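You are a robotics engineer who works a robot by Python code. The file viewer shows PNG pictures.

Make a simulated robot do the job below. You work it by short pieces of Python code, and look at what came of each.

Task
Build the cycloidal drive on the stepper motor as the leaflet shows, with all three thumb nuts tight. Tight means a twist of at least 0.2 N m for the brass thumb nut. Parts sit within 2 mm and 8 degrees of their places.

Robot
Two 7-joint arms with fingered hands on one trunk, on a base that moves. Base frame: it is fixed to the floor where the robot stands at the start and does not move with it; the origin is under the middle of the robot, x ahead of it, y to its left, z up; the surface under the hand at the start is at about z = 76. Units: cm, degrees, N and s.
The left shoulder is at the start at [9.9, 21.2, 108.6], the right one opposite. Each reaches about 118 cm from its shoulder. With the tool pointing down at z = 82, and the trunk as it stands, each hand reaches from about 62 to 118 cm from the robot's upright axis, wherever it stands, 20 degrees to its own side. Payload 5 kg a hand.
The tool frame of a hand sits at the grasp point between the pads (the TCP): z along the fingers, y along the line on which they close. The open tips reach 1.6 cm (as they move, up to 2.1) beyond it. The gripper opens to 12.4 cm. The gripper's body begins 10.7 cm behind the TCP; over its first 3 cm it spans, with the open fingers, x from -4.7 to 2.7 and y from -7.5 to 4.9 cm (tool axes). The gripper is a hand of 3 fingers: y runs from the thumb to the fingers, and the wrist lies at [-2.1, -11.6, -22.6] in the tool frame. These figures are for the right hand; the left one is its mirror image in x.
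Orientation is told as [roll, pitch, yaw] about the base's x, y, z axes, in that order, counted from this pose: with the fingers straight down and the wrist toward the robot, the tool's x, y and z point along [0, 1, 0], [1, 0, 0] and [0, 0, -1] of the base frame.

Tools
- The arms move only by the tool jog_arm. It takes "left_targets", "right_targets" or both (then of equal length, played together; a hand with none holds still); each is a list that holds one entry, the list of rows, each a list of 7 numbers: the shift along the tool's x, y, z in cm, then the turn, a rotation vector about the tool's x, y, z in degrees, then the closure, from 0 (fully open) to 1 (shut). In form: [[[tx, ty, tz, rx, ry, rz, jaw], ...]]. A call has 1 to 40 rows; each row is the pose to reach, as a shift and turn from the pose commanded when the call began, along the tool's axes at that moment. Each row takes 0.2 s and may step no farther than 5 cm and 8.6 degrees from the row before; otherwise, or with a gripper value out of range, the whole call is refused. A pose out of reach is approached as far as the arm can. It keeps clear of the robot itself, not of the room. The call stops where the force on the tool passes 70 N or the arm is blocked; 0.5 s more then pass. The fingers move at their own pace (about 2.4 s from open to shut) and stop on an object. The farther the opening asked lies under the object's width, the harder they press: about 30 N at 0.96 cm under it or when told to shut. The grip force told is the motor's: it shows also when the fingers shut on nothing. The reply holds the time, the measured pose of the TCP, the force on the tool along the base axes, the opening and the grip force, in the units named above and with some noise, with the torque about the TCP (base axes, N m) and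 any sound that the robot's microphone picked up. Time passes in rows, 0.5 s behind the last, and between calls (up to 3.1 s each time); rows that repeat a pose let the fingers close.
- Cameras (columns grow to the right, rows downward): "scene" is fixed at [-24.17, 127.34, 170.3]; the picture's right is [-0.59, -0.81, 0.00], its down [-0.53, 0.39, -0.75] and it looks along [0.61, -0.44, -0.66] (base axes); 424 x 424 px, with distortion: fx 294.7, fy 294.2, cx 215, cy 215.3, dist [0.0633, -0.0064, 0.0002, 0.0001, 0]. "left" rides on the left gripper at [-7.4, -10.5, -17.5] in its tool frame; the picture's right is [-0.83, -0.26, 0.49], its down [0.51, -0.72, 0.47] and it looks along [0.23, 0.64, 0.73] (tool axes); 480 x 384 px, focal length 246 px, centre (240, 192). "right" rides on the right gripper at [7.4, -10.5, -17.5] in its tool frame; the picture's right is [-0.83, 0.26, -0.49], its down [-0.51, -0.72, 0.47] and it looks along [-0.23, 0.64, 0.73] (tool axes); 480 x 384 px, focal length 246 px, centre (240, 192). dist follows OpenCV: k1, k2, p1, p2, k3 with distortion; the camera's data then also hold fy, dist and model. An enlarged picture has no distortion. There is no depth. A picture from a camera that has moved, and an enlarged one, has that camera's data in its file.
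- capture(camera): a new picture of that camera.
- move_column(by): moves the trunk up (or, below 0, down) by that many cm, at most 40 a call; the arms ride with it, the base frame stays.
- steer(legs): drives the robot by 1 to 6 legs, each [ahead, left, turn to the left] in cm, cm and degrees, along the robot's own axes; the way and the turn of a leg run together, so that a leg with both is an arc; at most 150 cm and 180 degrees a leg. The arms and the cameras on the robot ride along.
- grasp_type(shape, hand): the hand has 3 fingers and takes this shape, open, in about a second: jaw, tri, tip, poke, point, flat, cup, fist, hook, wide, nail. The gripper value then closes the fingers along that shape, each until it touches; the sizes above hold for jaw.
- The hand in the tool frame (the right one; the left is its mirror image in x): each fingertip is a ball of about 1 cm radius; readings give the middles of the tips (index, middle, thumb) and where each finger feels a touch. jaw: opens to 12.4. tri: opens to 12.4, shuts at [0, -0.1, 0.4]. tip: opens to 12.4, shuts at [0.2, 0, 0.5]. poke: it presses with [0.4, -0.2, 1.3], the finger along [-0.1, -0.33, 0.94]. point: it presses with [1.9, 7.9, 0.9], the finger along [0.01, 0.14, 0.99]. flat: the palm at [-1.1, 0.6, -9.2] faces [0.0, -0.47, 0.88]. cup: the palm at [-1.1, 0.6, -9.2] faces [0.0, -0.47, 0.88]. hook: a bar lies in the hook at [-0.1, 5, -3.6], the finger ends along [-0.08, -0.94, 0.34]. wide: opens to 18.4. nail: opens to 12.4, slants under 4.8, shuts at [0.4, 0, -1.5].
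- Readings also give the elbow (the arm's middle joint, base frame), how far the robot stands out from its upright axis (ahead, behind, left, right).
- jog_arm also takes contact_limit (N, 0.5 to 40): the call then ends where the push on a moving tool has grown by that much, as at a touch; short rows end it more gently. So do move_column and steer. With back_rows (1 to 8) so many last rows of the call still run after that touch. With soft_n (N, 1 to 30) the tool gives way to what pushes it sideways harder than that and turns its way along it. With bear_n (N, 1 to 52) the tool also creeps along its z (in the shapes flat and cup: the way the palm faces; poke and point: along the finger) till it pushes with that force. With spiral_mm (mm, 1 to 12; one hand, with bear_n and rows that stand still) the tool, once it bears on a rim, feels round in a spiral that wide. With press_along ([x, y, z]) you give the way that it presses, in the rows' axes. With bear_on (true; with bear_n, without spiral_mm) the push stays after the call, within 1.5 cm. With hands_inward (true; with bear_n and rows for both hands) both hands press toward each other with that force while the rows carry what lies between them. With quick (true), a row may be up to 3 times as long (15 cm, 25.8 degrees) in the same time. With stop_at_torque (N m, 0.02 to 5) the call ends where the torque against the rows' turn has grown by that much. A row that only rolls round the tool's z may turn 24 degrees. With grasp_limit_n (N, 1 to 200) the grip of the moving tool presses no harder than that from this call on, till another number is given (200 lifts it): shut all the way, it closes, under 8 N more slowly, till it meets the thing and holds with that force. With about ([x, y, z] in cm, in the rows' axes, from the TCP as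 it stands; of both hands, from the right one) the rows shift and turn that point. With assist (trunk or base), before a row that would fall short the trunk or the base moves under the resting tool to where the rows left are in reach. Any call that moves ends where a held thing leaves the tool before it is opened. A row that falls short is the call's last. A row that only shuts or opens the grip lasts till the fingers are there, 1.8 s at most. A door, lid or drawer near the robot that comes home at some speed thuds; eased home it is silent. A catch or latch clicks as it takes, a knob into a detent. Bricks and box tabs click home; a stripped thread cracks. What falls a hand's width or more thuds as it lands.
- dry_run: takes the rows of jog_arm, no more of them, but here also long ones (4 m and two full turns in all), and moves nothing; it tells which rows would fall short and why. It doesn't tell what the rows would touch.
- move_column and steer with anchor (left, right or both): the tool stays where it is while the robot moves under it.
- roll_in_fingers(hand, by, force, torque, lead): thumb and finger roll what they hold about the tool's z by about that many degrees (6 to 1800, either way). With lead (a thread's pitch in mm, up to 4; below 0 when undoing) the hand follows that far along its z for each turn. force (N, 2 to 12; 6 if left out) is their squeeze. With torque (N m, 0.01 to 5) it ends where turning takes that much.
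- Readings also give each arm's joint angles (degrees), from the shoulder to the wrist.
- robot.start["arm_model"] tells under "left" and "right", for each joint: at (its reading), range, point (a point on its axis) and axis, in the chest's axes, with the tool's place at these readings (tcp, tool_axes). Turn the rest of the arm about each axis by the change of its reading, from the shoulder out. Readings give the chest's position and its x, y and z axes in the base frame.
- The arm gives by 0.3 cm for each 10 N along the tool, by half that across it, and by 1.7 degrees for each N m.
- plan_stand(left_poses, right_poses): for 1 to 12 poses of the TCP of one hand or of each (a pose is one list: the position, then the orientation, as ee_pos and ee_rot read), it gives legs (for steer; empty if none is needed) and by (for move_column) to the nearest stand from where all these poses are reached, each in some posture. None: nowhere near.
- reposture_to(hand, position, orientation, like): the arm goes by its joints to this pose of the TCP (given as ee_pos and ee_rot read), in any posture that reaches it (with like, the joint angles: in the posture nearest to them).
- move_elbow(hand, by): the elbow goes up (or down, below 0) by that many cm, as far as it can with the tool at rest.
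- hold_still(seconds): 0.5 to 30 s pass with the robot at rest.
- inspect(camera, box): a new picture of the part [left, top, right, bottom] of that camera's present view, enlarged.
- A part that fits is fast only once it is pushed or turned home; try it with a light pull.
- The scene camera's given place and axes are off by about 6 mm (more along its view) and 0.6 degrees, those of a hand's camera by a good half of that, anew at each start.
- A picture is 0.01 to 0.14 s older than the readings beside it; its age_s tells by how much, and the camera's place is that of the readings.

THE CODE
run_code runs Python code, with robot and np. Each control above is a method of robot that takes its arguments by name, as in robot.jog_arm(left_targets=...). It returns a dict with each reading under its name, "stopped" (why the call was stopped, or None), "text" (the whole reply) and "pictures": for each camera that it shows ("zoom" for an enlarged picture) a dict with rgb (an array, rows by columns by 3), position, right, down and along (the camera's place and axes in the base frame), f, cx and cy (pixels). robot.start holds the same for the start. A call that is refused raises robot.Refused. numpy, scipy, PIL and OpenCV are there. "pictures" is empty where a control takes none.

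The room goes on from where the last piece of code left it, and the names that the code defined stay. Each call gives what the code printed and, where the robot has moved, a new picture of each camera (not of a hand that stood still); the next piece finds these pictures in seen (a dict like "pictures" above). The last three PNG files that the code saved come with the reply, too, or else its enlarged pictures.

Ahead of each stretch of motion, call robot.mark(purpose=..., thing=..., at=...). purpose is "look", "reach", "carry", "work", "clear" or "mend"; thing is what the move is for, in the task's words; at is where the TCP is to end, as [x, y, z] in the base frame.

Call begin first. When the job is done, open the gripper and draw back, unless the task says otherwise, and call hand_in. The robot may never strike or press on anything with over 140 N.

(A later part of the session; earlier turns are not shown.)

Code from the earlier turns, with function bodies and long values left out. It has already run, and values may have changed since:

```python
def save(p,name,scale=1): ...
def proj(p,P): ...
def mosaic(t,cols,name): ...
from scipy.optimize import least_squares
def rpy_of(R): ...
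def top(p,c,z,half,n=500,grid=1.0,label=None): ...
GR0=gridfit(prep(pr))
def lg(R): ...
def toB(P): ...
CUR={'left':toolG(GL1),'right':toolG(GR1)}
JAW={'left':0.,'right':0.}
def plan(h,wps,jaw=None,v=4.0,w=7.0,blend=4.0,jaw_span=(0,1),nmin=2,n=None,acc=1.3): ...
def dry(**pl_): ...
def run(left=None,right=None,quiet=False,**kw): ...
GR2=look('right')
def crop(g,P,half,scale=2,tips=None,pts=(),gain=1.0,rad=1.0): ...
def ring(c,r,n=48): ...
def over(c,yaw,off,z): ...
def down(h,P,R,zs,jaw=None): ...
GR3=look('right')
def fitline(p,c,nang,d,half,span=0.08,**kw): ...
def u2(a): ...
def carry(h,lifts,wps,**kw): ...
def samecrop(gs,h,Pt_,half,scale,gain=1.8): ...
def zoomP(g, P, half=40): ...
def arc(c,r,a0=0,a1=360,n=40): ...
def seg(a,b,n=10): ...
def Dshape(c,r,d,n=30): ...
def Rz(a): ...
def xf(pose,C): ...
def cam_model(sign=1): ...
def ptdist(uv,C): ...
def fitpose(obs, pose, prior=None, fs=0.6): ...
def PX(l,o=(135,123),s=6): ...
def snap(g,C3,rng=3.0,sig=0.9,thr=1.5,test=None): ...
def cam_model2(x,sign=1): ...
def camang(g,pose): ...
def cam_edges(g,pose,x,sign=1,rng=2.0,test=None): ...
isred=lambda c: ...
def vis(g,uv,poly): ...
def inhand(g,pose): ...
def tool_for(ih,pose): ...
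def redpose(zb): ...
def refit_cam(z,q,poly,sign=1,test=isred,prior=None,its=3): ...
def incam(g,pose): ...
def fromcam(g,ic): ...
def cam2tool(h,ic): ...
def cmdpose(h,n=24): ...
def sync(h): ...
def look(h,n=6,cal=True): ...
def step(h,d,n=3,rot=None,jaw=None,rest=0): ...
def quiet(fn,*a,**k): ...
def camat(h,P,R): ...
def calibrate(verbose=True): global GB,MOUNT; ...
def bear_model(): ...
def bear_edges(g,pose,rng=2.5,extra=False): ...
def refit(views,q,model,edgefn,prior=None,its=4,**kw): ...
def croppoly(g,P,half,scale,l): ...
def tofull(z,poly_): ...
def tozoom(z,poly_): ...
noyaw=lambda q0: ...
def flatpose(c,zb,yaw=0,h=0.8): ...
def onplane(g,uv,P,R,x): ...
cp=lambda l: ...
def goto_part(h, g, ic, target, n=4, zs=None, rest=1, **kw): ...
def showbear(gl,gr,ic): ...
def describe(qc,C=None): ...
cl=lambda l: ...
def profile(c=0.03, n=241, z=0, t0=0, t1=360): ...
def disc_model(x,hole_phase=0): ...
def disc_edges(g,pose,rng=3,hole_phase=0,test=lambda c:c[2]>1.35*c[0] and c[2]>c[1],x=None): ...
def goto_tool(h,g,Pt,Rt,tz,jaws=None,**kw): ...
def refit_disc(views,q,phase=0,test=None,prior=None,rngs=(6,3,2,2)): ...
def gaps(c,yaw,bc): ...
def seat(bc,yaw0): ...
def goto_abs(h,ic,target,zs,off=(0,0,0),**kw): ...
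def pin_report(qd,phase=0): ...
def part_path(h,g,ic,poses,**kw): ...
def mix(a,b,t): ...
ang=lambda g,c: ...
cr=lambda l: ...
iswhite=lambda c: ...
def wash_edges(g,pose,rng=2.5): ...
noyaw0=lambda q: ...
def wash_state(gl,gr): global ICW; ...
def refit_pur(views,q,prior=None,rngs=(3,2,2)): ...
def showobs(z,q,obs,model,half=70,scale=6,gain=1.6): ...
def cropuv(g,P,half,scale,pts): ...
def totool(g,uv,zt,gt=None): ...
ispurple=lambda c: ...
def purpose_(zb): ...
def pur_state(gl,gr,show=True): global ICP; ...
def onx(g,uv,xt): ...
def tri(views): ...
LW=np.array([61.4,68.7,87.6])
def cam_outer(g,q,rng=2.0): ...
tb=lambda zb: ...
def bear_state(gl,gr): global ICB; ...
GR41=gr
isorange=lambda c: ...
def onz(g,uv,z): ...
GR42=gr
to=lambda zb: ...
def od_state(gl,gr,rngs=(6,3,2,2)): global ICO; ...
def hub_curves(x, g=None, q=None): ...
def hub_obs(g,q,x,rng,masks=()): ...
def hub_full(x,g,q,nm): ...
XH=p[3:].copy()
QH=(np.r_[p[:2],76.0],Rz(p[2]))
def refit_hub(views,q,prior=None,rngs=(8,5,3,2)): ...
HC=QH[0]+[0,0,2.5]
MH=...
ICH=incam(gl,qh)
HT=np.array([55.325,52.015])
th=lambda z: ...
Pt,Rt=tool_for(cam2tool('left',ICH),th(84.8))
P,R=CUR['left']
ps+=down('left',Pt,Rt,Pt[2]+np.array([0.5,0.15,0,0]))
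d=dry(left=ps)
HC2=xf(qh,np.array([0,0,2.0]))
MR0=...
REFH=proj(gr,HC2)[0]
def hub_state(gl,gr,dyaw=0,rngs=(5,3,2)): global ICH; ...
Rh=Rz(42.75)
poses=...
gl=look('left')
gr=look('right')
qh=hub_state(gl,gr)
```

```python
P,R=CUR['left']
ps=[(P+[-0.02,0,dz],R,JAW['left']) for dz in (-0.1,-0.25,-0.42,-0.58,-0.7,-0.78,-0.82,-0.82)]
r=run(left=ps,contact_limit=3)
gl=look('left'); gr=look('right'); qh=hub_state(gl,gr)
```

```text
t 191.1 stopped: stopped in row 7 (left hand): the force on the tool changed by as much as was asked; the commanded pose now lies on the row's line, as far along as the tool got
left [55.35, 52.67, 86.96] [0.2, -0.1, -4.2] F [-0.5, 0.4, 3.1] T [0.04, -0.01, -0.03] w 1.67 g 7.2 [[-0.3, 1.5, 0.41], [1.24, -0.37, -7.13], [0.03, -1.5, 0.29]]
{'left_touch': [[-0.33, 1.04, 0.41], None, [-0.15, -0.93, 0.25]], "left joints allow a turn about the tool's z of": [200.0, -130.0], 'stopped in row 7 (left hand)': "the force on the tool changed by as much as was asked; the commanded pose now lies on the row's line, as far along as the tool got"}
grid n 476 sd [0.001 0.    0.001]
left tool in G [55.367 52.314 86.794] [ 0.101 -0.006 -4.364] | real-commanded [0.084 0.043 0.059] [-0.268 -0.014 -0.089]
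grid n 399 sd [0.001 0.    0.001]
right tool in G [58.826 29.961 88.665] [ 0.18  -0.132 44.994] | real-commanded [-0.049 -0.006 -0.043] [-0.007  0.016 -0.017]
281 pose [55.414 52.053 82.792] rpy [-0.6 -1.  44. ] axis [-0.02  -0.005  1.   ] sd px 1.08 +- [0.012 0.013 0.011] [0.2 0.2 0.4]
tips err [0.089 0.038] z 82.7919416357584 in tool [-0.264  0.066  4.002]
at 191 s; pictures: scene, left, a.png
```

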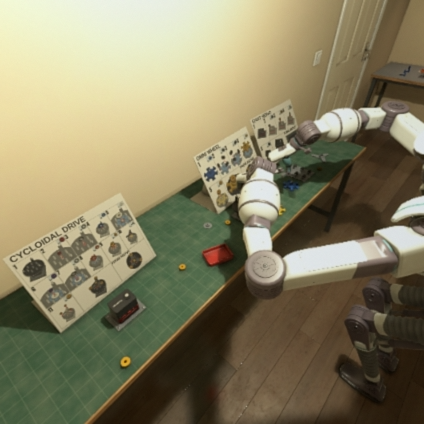

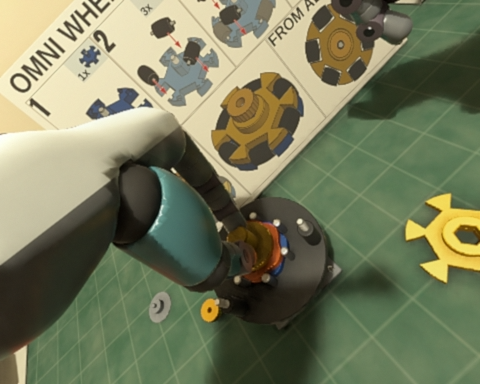

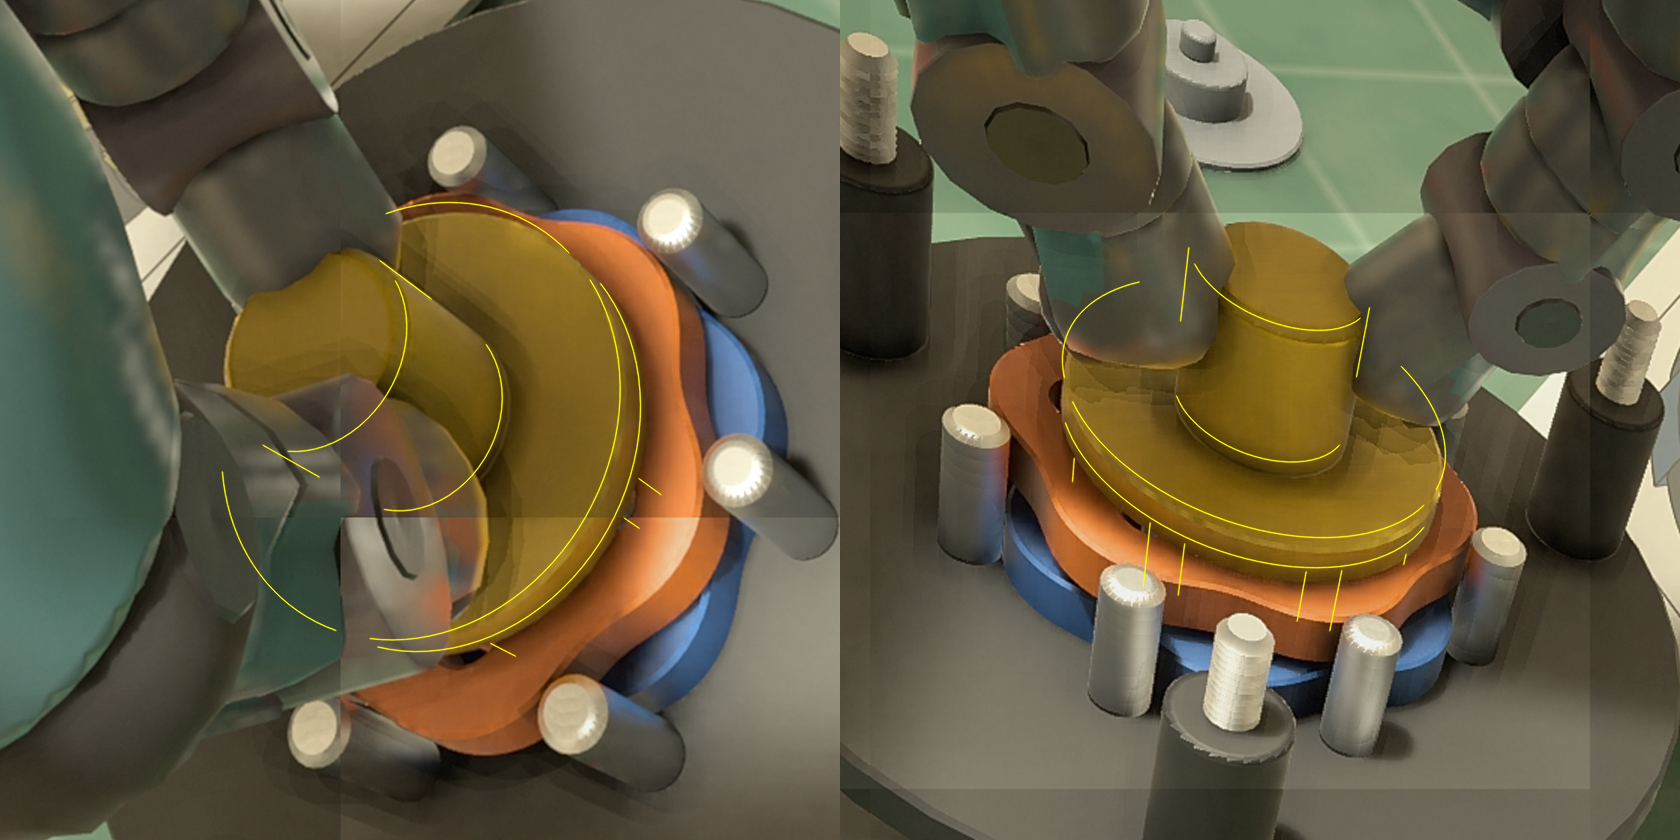

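```python
P,R=CUR['left']
robot.mark(purpose='clear',thing='yellow hub',at=list(toB(P+[0,0,4])))
r=run(left=[(P,R,0.75)]*2+down('left',P,R,P[2]+np.array([0.4,1.2,2.4,3.4,3.8]),jaw=0.75))
gl=look('left'); gr=look('right'); GL47,GR49=gl,gr
_hc=hub_curves
hub_curves=lambda x,g=None,q=None:[c for c in _hc(x,g,q) if not c[0].startswith('pin')]
q0=th(82.5); qh,obs=refit_hub([(gr,[])],q0,lambda q:np.array([lg(q[1]@q0[1].T)[2]*200]),(8,5,3,2))
mosaic([crop(g,qh[0]+[0,0,2.5],280,1.5,gain=1.2,pts=[xf(qh,C) for nm,C in hub_curves(XH,g,qh)]) for g in (gl,gr)],2,'a.png')
```

```text
t 194.9 stopped: None
left [55.44, 52.74, 90.49] [0.2, 0.0, -4.3] F [0.6, -1.0, -0.3] T [0.0, -0.04, 0.0] w 2.87 g 0.1 [[-0.14, 2.55, 0.55], [1.3, -0.43, -5.71], [0.01, -2.64, 0.43]]
{"left joints allow a turn about the tool's z of": [200.0, -150.0]}
grid n 514 sd [0.001 0.    0.001]
left tool in G [55.392 52.273 90.515] [ 0.103  0.107 -4.391] | real-commanded [ 0.139 -0.027 -0.06 ] [-0.16  0.19 -0.14]
grid n 449 sd [0.001 0.    0.001]
right tool in G [58.863 29.977 88.646] [ 0.181 -0.112 44.989] | real-commanded [-0.013  0.018 -0.074] [ 0.035  0.014 -0.019]
186 pose [55.266 51.855 82.644] rpy [-0.5  0.7 42.8] axis [0.003 0.015 1.   ] sd px 0.90 +- [0.022 0.057 0.045] [0.2 0.2 0.3]
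at 195 s; pictures: scene, left, a.png
```

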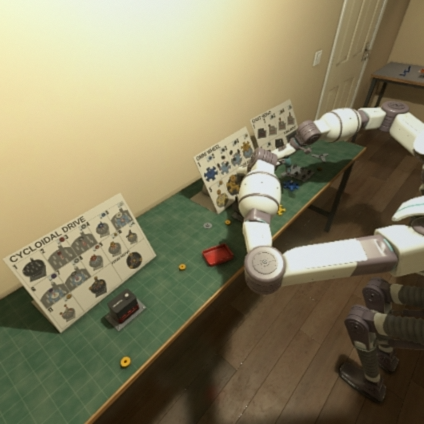

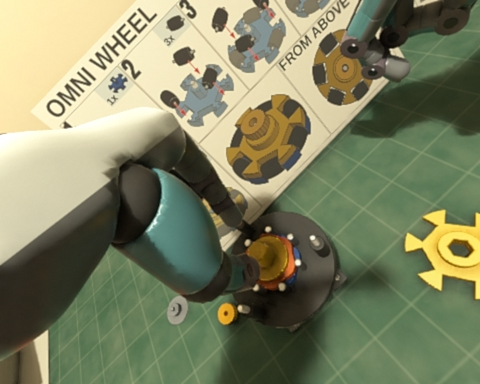

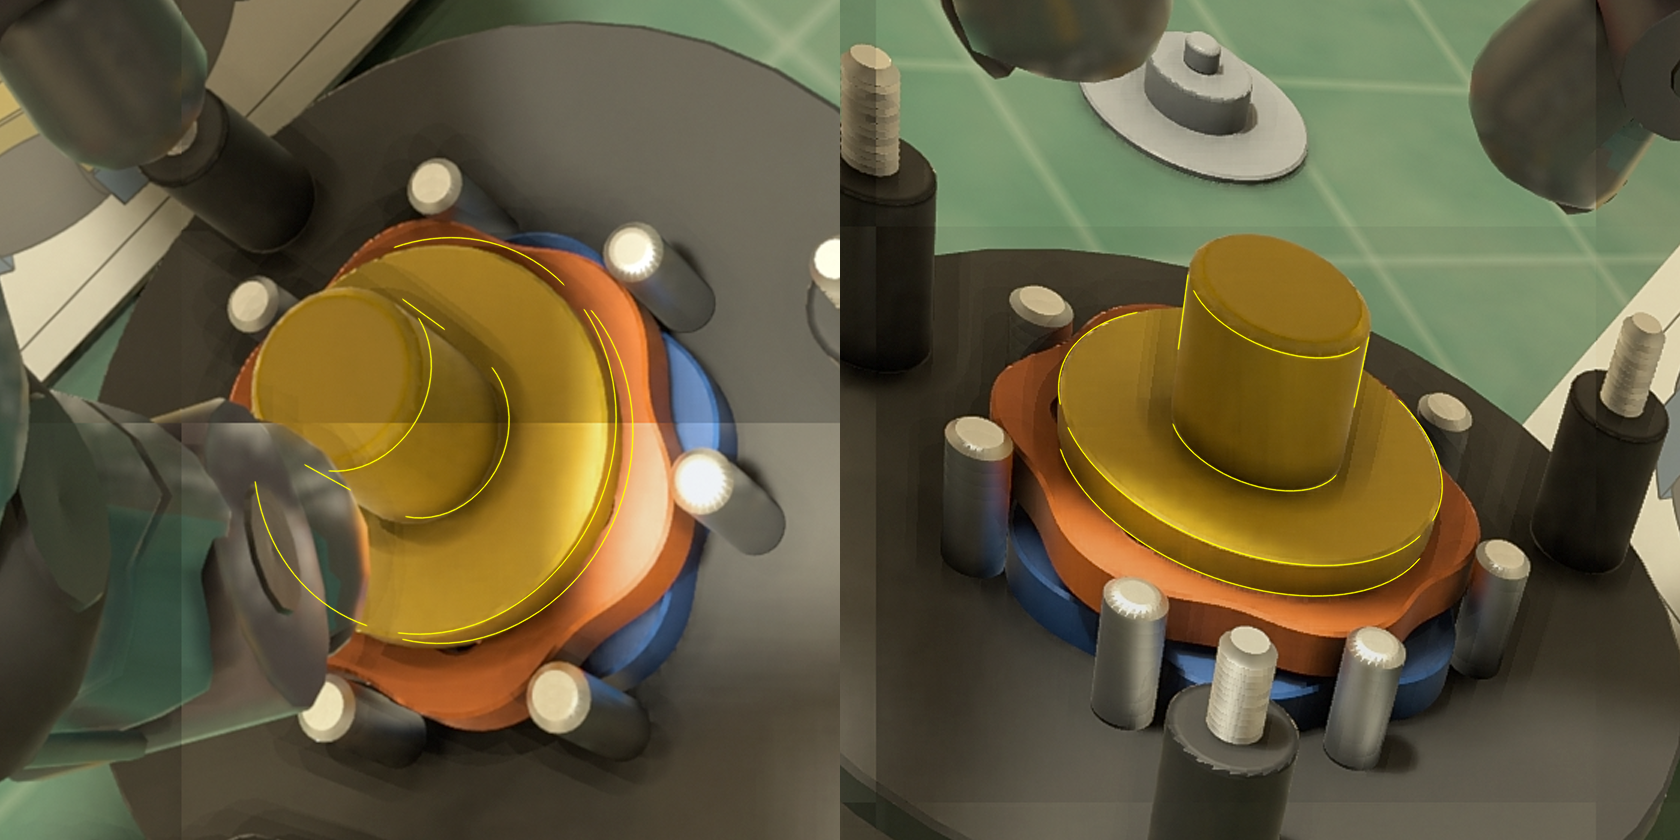

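```python
ML=[cropuv(gl,qh[0]+[0,0,2.5],280,1.5,[(0,330),(240,390),(320,430),(375,510),(378,620),(330,720),(0,840)])]
qh,obs=refit_hub([(gl,ML),(gr,[])],q0,lambda q:np.array([lg(q[1]@q0[1].T)[2]*200]),(6,4,3,2)); QHS=qh
mosaic([crop(g,qh[0]+[0,0,2.5],280,1.5,gain=1.2,pts=[xf(qh,C) for nm,C in hub_curves(XH,g,qh)]) for g in (gl,gr)],2,'a.png')
SP=np.array([68.7,-22.2,76.5])
mosaic([top(g,SP[:2],76.5,9,n=600,grid=1,label=nm) for nm,g in (('GR41',GR41),('GR2',GR2),('GR3',GR3),('GR0',GR0))],2,'b.png')
```

```text
329 pose [55.322 52.036 82.51 ] rpy [-0.   0.1 42.8] axis [0.001 0.002 1.   ] sd px 0.45 +- [0.003 0.003 0.003] [0.1 0.1 0.1]
at 195 s; pictures: a.png, b.png
```

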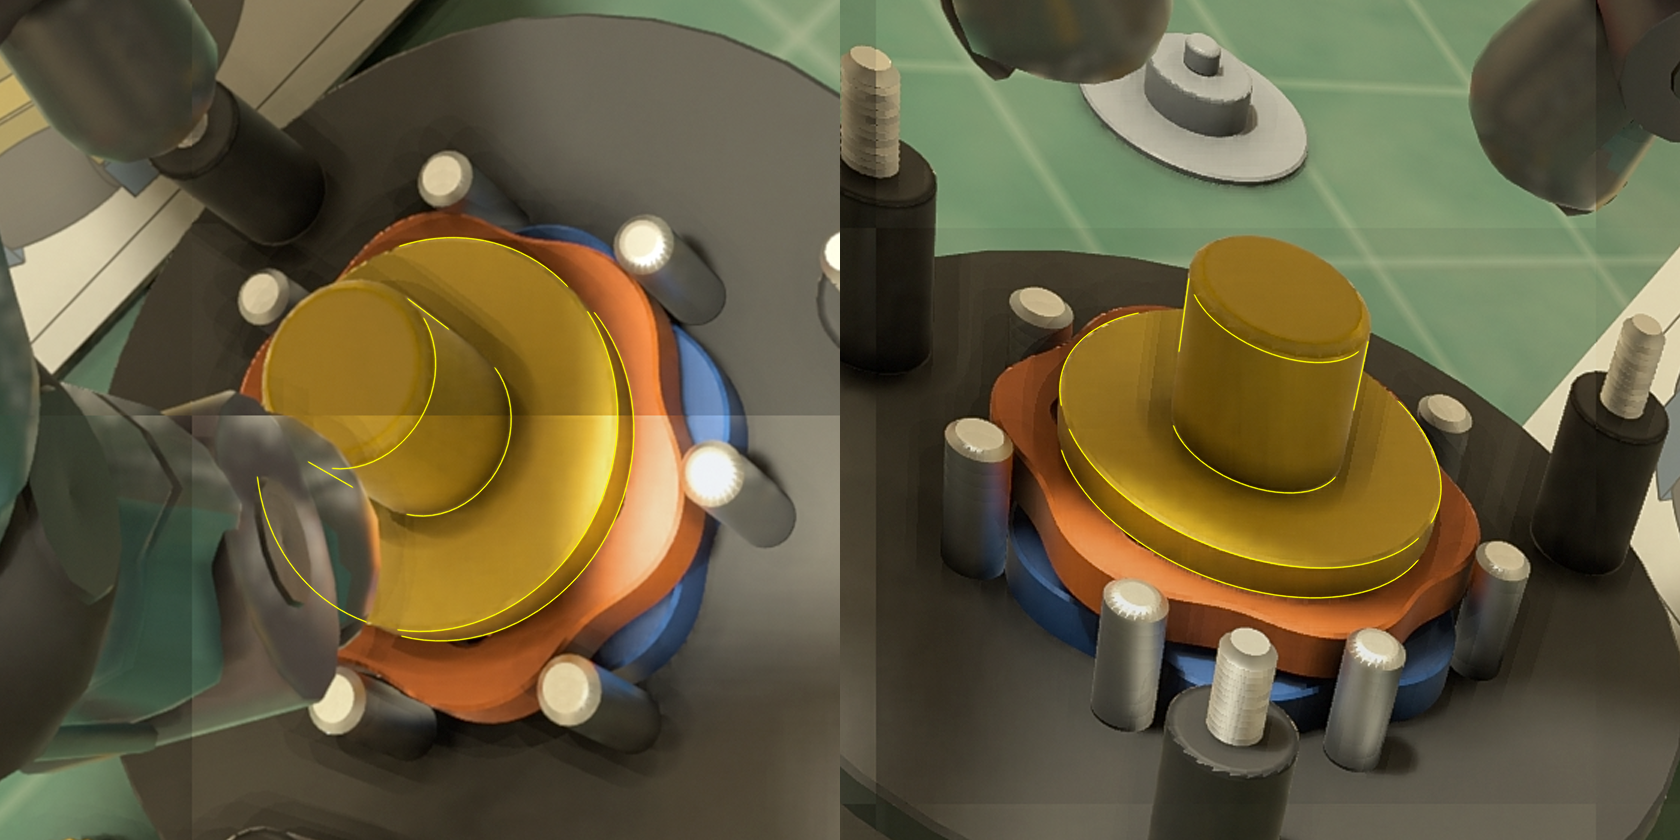

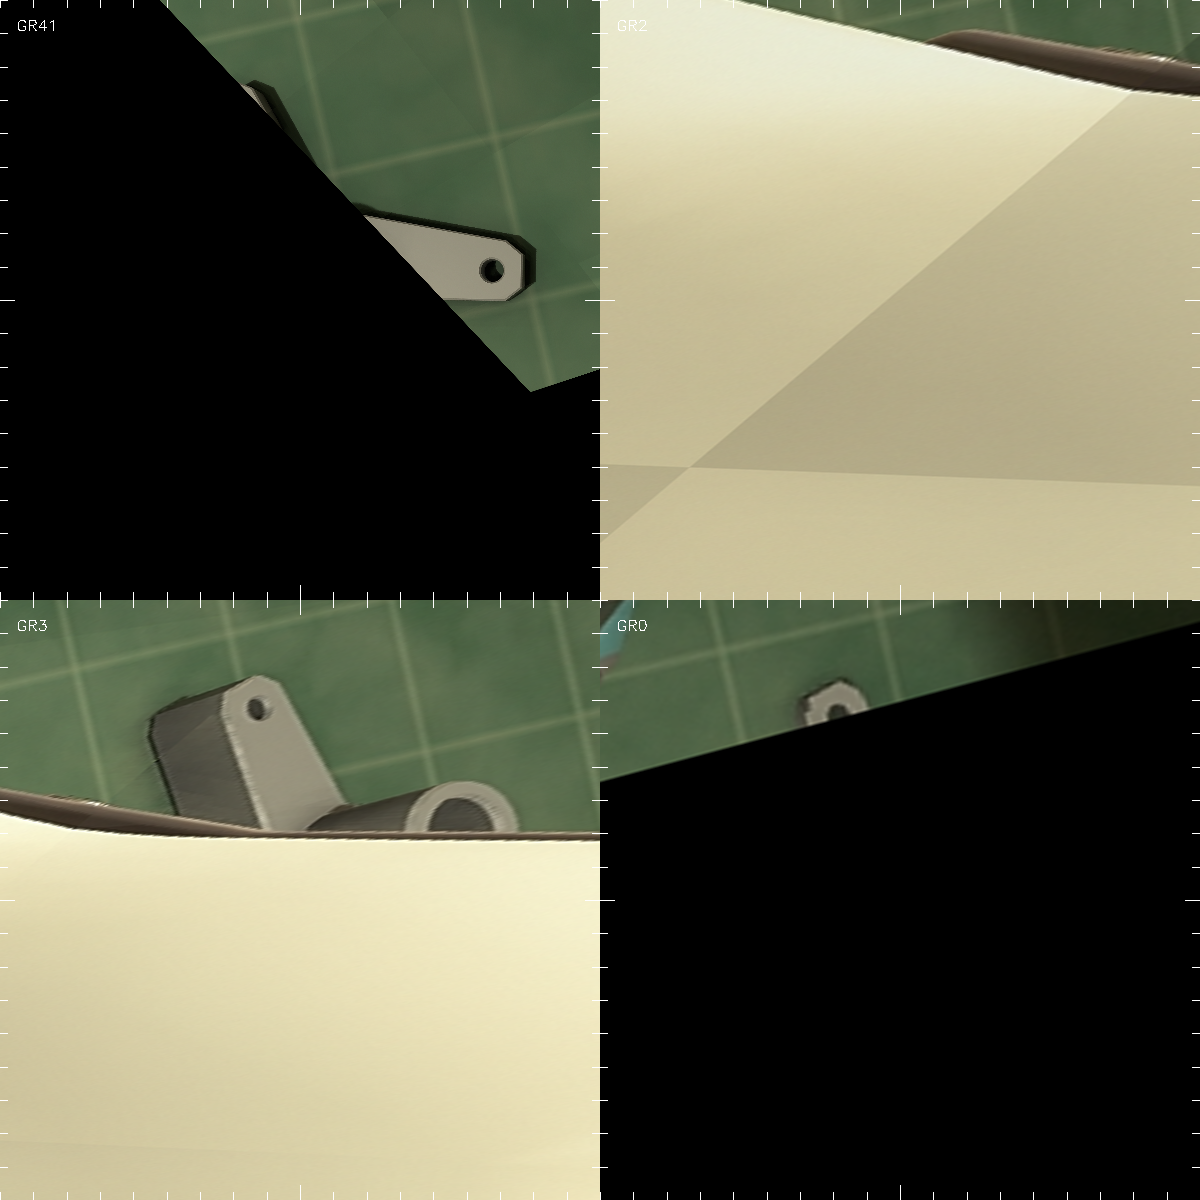

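```python
YS=40; SPc=np.array([70.1,-22.8,77.8]); Ps=over(SPc,YS,(0.25,-0.1),80.3)
robot.mark(purpose='reach',thing='grey spider',at=list(toB(Ps-[0,0,3.3])))
pl=plan('left',[(CUR['left'][0]+[1.5,5,0.2],-12),(LW+[0,0,0.3],-35)],v=2.2)
pr=plan('right',[(np.r_[Ps[:2]+[-1,5],85.5],YS),(Ps+[0,0,1.2],YS),(Ps,YS)],jaw=0.72,v=4.5,blend=[4,1])
n=max(len(pl),len(pr)); pl+= [pl[-1]]*(n-len(pl)); pr+=[pr[-1]]*(n-len(pr))
d=dry(left=pl,right=pr); assert 'every row' in d['text']
r=run(left=pl,right=pr)
gl=look('left'); gr=look('right'); GL48,GR50=gl,gr
save(crop(gr,SPc-[0,0,1],560,1.25,gain=1.2),'a.png')
```

```text
dry {'left': 16, 'right': 16} ['every row is in reach', 'left fingertips at the last pose, as now bent (base frame): [[63.3, 67.5, 87.4], [61.7, 70.4, 93.6], [59.2, 70.5, 87.5]]', 'right fingertips at the last pose, as now bent (base frame): [[73.1, -20.0, 81.2], [71.0, -23.8, 85.9], [67.4, -24.9, 81.3]]']
t 198.5 stopped: None
left [61.52, 68.84, 87.83] [0.0, 0.0, -34.9] F [0.6, 0.6, -0.9] T [-0.01, -0.03, -0.02] w 2.87 g 0.1 [[-0.14, 2.55, 0.55], [1.3, -0.43, -5.71], [0.01, -2.64, 0.43]]
right [70.34, -22.67, 80.02] [0.0, 0.0, 40.3] F [0.3, -0.1, 1.3] T [0.0, 0.01, 0.01] w 3.42 g 0.0 [[0.39, 2.65, -1.35], [-1.21, -0.33, -5.73], [0.33, -2.84, -1.61]]
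{"left joints allow a turn about the tool's z of": [130.0, -200.0], "right joints allow a turn about the tool's z of": [190.0, -140.0]}
grid n 421 sd [0.001 0.    0.001]
left tool in G [61.492 68.623 87.862] [  0.057  -0.038 -34.887] | real-commanded [ 0.088 -0.099 -0.044] [-0.011 -0.004  0.115]
grid n 337 sd [0.001 0.    0.001]
right tool in G [ 70.171 -22.903  80.074] [ 0.079  0.017 40.156] | real-commanded [-0.168 -0.003 -0.126] [-0.037  0.09   0.169]
at 199 s; pictures: scene, right, left, a.png
```

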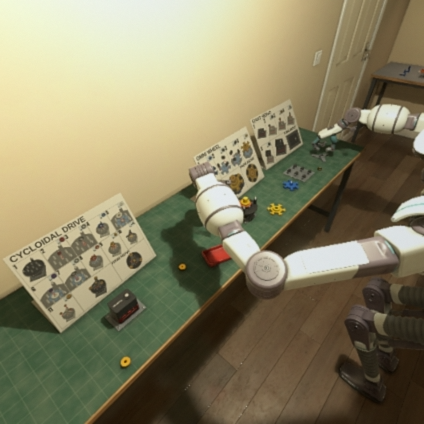

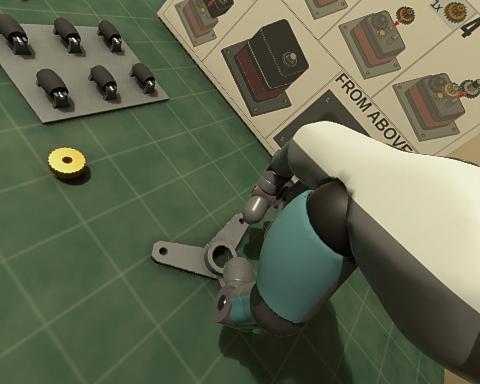

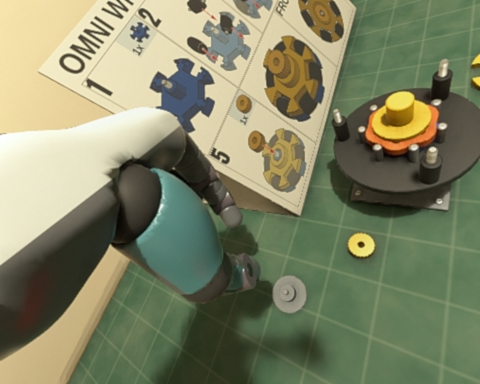

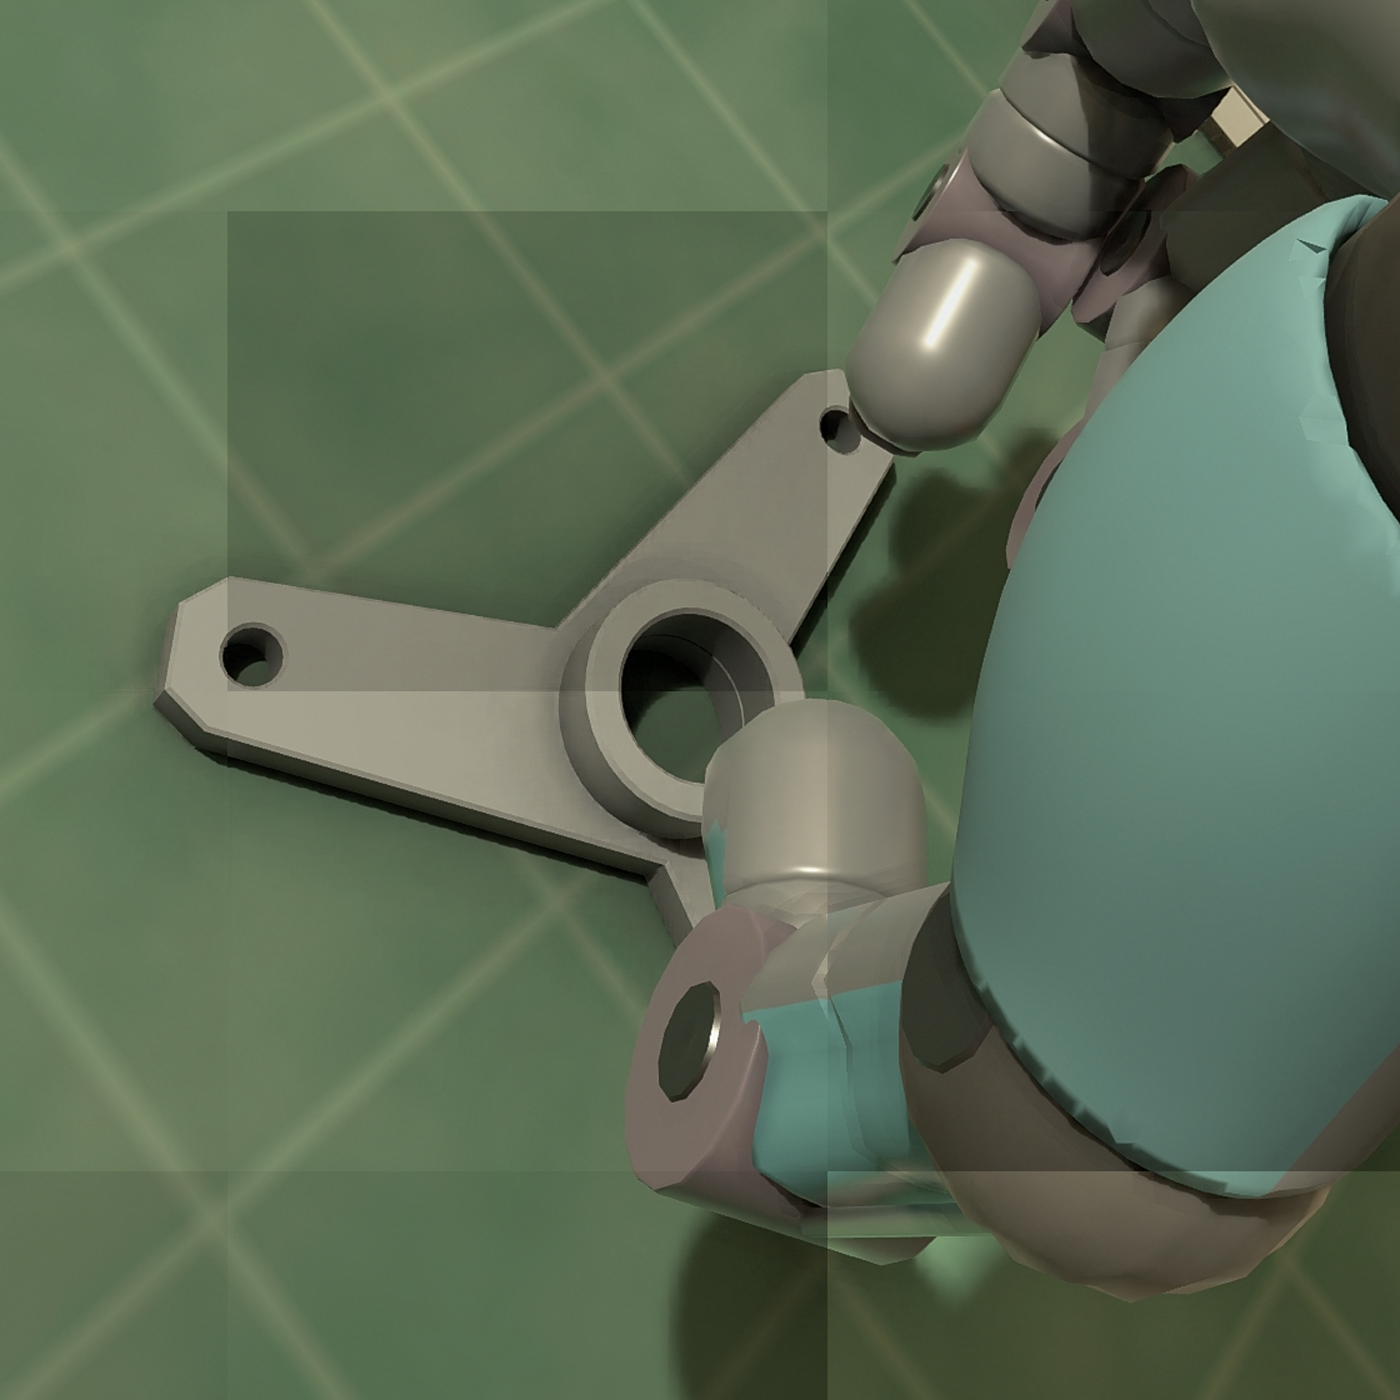

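```python
cu=lambda pts:cropuv(gr,SPc-[0,0,1],560,1.25,pts)
# thickness from vertical edges
for a,b in (((207,735),(197,750)),((164,690),(155,705)),((662,866),(649,880))):
    B=onz(gr,cu([b])[0],76.04); zs=np.linspace(76.1,77.5,141); e=[np.linalg.norm(proj(gr,np.r_[B[:2],z_])[0]-cu([a])[0]) for z_ in zs]; print(B.round(2),zs[np.argmin(e)],min(e))
for zt in (76.5,76.56):
    Hh=np.array([onz(gr,uv,zt) for uv in cu([(252,655),(840,430)])]); print(zt,Hh.round(3),np.linalg.norm(Hh[0]-Hh[1]))
V=np.array([onz(gr,uv,76.56) for uv in cu([(556,627),(230,576),(179,603),(164,690),(207,735),(662,866),(806,374),(841,369)])]); print(V.round(2))
for zt in (77.2,77.4,77.6):
    Bt=np.array([onz(gr,uv,zt) for uv in cu([(584,680),(610,610),(680,579),(750,605),(800,680),(620,775),(690,817)])]); A=np.c_[2*Bt[:,:2],np.ones(len(Bt))]; s=np.linalg.lstsq(A,(Bt[:,:2]**2).sum(1),rcond=None)[0]; print(zt,s[:2],np.sqrt(s[2]+s[:2]@s[:2]))
Bt=np.array([onz(gr,uv,76.6) for uv in cu([(572,645),(559,705),(580,775),(630,825),(690,838)])]); A=np.c_[2*Bt[:,:2],np.ones(len(Bt))]; s=np.linalg.lstsq(A,(Bt[:,:2]**2).sum(1),rcond=None)[0]; print('base',s[:2],np.sqrt(s[2]+s[:2]@s[:2]))
```

```text
[ 64.44 -20.75  76.04] 76.6 2.1353557187769487
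[ 64.21 -20.1   76.04] 76.58 1.7767610997514498
[ 68.78 -24.42  76.04] 76.50999999999999 5.351025359330558
76.5 [[ 65.266 -20.064  76.5  ]
 [ 74.34  -20.23   76.5  ]] 9.075482847251713
76.56 [[ 65.245 -20.075  76.56 ]
 [ 74.293 -20.24   76.56 ]] 9.049749054320245
[[ 68.85 -21.19  76.56]
 [ 65.37 -19.12  76.56]
 [ 64.72 -19.21  76.56]
 [ 64.21 -20.07  76.56]
 [ 64.44 -20.72  76.56]
 [ 68.75 -24.34  76.56]
 [ 74.22 -19.29  76.56]
 [ 74.85 -19.4   76.56]]
77.2 [ 69.85  -22.741] 1.4955474250747327
77.4 [ 69.733 -22.752] 1.4809282462588773
77.6 [ 69.615 -22.763] 1.466309067442356
base [ 69.822 -22.761] 1.5691248961582522
at 199 s; pictures: none, as the robot has not moved
```

```python
def sp_model(x):
    t,ri,x1,w1,x2,w2,rh,Rb,rb,zB=x; pts=[]
    for k in range(3):
        Rk=Rz(120*k); pts+=[Rk@np.array(v+(t-0.04,)) for v in ((ri*0.5,-ri*0.866),(x1,-w1),(x2,-w2),(x2,w2),(x1,w1))]
    pts.append(pts[0]); out=np.vstack([seg(a,b,max(4,int(np.linalg.norm(b-a)*6)))[:-1] for a,b in zip(pts[:-1],pts[1:])]+[pts[0][None]])
    return [out,out-[0,0,t-0.08],arc([0,0,zB-0.04],Rb,n=90),arc([0,0,zB-0.04],rb,n=70)]+[arc(5.2*u2(120*k)+[0,0,t-0.04],rh,n=36) for k in range(3)]
def sp_edges(g,q,rng,x=None,masks=()):
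    SM=sp_model(XS if x is None else x); cp=q[1].T@(g['position']-q[0]); out=[]; H,W_=g['rgb'].shape[:2]; xx=XS if x is None else x
    for k,C in enumerate(SM):
        T=np.gradient(C,axis=0); nrm=np.c_[T[:,1],-T[:,0]]; nrm/=np.linalg.norm(nrm,axis=1)[:,None]
        if k>2: nrm=-nrm
        d=(cp-C)[:,:2]; d/=np.linalg.norm(d,axis=1)[:,None]; s=(nrm*d).sum(1)
        m=(s>0.25) if k==1 else (s<-0.15)
        if k<2:
            T2=np.diff(C,axis=0); T2/=np.linalg.norm(T2,axis=1)[:,None]; m[1:-1]&=(T2[1:]*T2[:-1]).sum(1)>0.999; m[[0,-1]]=False
            for zz in np.linspace(xx[0],xx[9],5):
                X=C+(cp-C)*((zz-C[:,2])/(cp[2]-C[:,2]))[:,None]; m&=np.hypot(X[:,0],X[:,1])>xx[7]+0.1
        uv0=proj(g,xf(q,C)); m&=(uv0[:,0]>12)&(uv0[:,1]>12)&(uv0[:,0]<W_-12)&(uv0[:,1]<H-12)
        for e in masks: m&=~vis(g,uv0,np.array(e))
        idx=np.where(m)[0]; pts=[]
        for run_ in np.split(idx,np.where(np.diff(idx)>1)[0]+1):
            if len(run_)>1: pts.append(snap(g,xf(q,C[run_]),rng,thr=1.5))
        if pts and sum(map(len,pts)): out.append((k,np.vstack(pts)))
    return out
MS=[cu([(1400,0),(1000,0),(880,260),(835,380),(850,430),(900,470),(1000,470),(990,600),(940,760),(890,700),(810,688),(740,715),(693,765),(690,900),(610,1100),(620,1400),(1400,1400)])]
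p=np.array([69.70,-22.765,28.9,0.6,1.82,5.6,0.9,6.1,0.5,0.33,1.5,1.03,1.45]); XS=p[3:]
for rng_ in (10,7,4,3,2):
    q=(np.r_[p[:2],76.0],Rz(p[2])); obs=[(g,k,uv) for g,ms in ((GR50,MS),(GR41,[]),(GR42,[])) for k,uv in sp_edges(g,q,rng_,p[3:],ms)]
    def f(p):
        q=(np.r_[p[:2],76.0],Rz(p[2])); SM=sp_model(p[3:]); return np.concatenate([ptdist(uv,proj(g,xf(q,SM[k]))) for g,k,uv in obs])
    s=least_squares(f,p,loss='soft_l1',f_scale=rng_/5,x_scale=[.1,.1,3]+[.1]*10); p=s.x; print(p.round(3),len(s.fun),np.median(abs(s.fun)).round(2))
XS=p[3:].copy(); QS=(np.r_[p[:2],76.0],Rz(p[2])); SM=sp_model(XS)
save(crop(gr,SPc-[0,0,1]+[-2,1,0],350,2.2,gain=1.2,pts=[xf(QS,C) for C in SM]),'a.png')
```

```text
[ 69.765 -22.743  28.586   0.438   1.833   5.731   0.841   6.052   0.452   0.35    1.457   1.071   1.45 ] 241 1.41
[ 69.775 -22.745  28.466   0.393   1.833   5.681   0.855   6.033   0.502   0.344   1.457   1.071   1.44 ] 257 1.32
[ 69.781 -22.741  28.41    0.345   1.835   5.626   0.872   6.036   0.534   0.342   1.456   1.07    1.429] 225 0.86
[ 69.783 -22.739  28.344   0.324   1.837   5.621   0.879   6.038   0.545   0.343   1.455   1.071   1.426] 221 0.67
[ 69.784 -22.741  28.324   0.33    1.834   5.622   0.88    6.035   0.543   0.342   1.461   1.068   1.414] 198 0.51
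at 199 s; pictures: a.png
```

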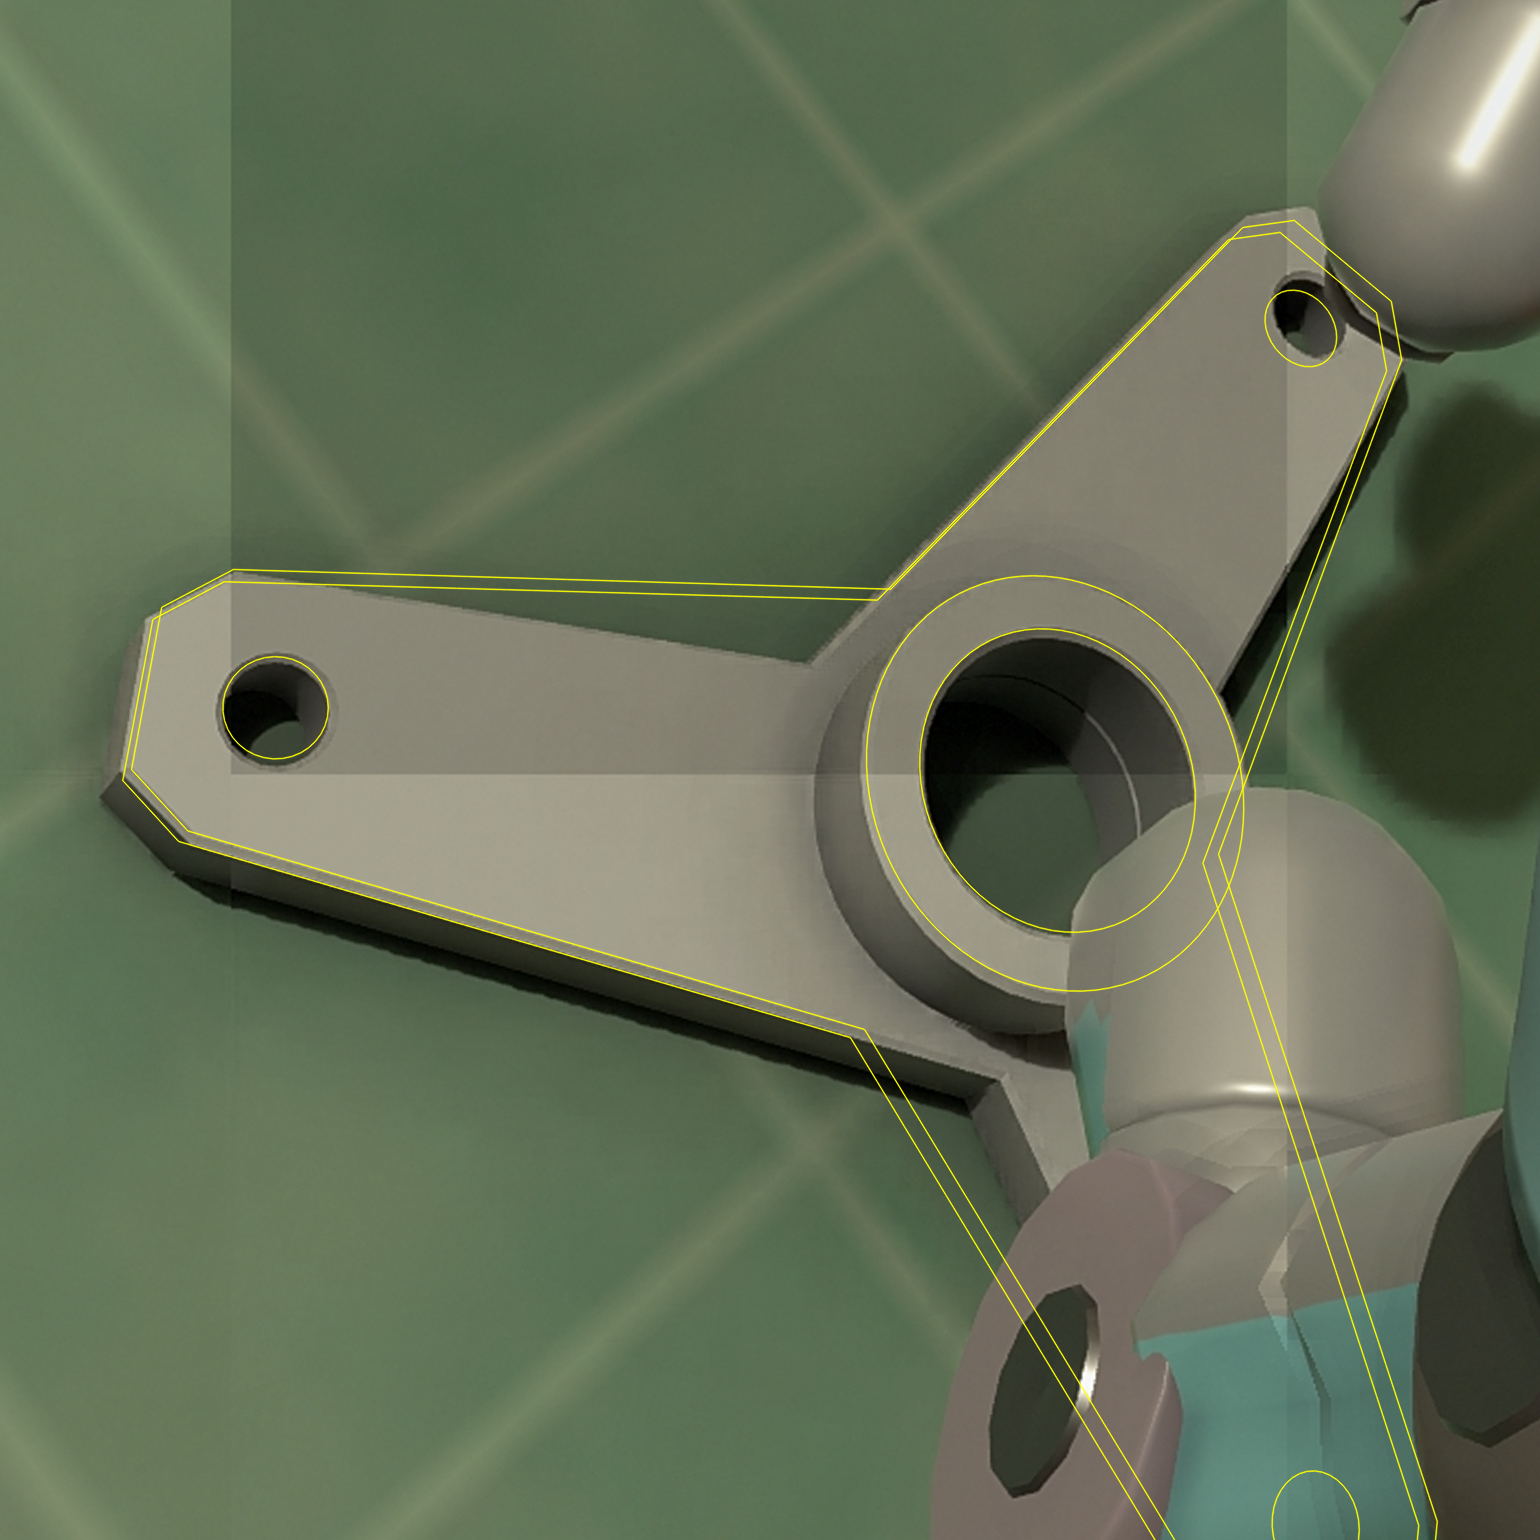

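```python
Vl=(V-np.array([69.70,-22.765,76.56]))@Rz(148.9); print(Vl.round(2))
def sp_model(x):
    t,rh,rb=x[0],x[6],x[8]; Rb,zB=x[7],x[9]; vs=[(x[1],x[2]),(x[3],x[4]),(x[5],x[10]),(x[11],x[12]),(x[13],x[14])]; pts=[]
    for k in range(3):
        Rk=Rz(120*k); pts+=[Rk@np.array(v+(t-0.04,)) for v in vs]
    pts.append(pts[0]); out=np.vstack([seg(a,b,(24,5,6,5,28)[i%5])[:-1] for i,(a,b) in enumerate(zip(pts[:-1],pts[1:]))]+[pts[0][None]])
    return [out,out-[0,0,t-0.08],arc([0,0,zB-0.04],Rb,n=90),arc([0,0,zB-0.04],rb,n=70)]+[arc(5.2*u2(120*k)+[0,0,t-0.04],rh,n=36) for k in range(3)]
v=Vl[:5,:2]
p=np.array([69.70,-22.765,28.9,0.6,v[0,0],v[0,1],v[1,0],v[1,1],v[2,0],0.34,1.5,1.03,1.45,v[2,1],v[3,0],v[3,1],v[4,0],v[4,1]])
for rng_ in (5,4,3,2,2):
    q=(np.r_[p[:2],76.0],Rz(p[2])); obs=[(g,k,uv) for g,ms in ((GR50,MS),(GR41,[]),(GR42,[])) for k,uv in sp_edges(g,q,rng_,p[3:],ms) if k!=1]
    p0=p.copy()
    def f(p):
        q=(np.r_[p[:2],76.0],Rz(p[2])); SM=sp_model(p[3:]); return np.concatenate([ptdist(uv,proj(g,xf(q,SM[k]))) for g,k,uv in obs]+[(p[3:]-p0[3:])*10])
    s=least_squares(f,p,loss='soft_l1',f_scale=rng_/5,x_scale=[.1,.1,3]+[.1]*15); p=s.x; print(p.round(3),len(s.fun),np.median(abs(s.fun)).round(2))
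XS=p[3:].copy(); QS=(np.r_[p[:2],76.0],Rz(p[2])); SM=sp_model(XS)
save(crop(gr,SPc-[0,0,1]+[-2,1,0],350,2.2,gain=1.2,pts=[xf(QS,C) for C in SM]),'a.png')
```

```text
[[ 1.55 -0.91  0.  ]
 [ 5.59 -0.89  0.  ]
 [ 6.1  -0.48  0.  ]
 [ 6.1   0.53  0.  ]
 [ 5.56  0.96  0.  ]
 [-0.    1.84  0.  ]
 [-2.08 -5.32  0.  ]
 [-2.67 -5.54  0.  ]]
[ 69.676 -22.793  28.92    0.674   1.539  -0.902   5.6    -0.898   6.11    0.342   1.491   1.042   1.558  -0.487   6.092   0.523   5.564   0.929] 188 0.24
[ 69.673 -22.797  28.941   0.679   1.555  -0.905   5.604  -0.902   6.113   0.339   1.498   1.03    1.551  -0.49    6.09    0.522   5.602   0.902] 197 0.12
[ 69.673 -22.798  28.943   0.678   1.555  -0.905   5.605  -0.902   6.113   0.338   1.499   1.029   1.551  -0.491   6.089   0.52    5.609   0.9  ] 195 0.07
[ 69.673 -22.798  28.944   0.678   1.555  -0.906   5.605  -0.903   6.113   0.338   1.501   1.028   1.55   -0.491   6.088   0.519   5.611   0.9  ] 196 0.07
[ 69.673 -22.798  28.944   0.678   1.555  -0.906   5.605  -0.903   6.113   0.338   1.501   1.028   1.55   -0.491   6.088   0.519   5.612   0.9  ] 196 0.07
at 199 s; pictures: a.png
```

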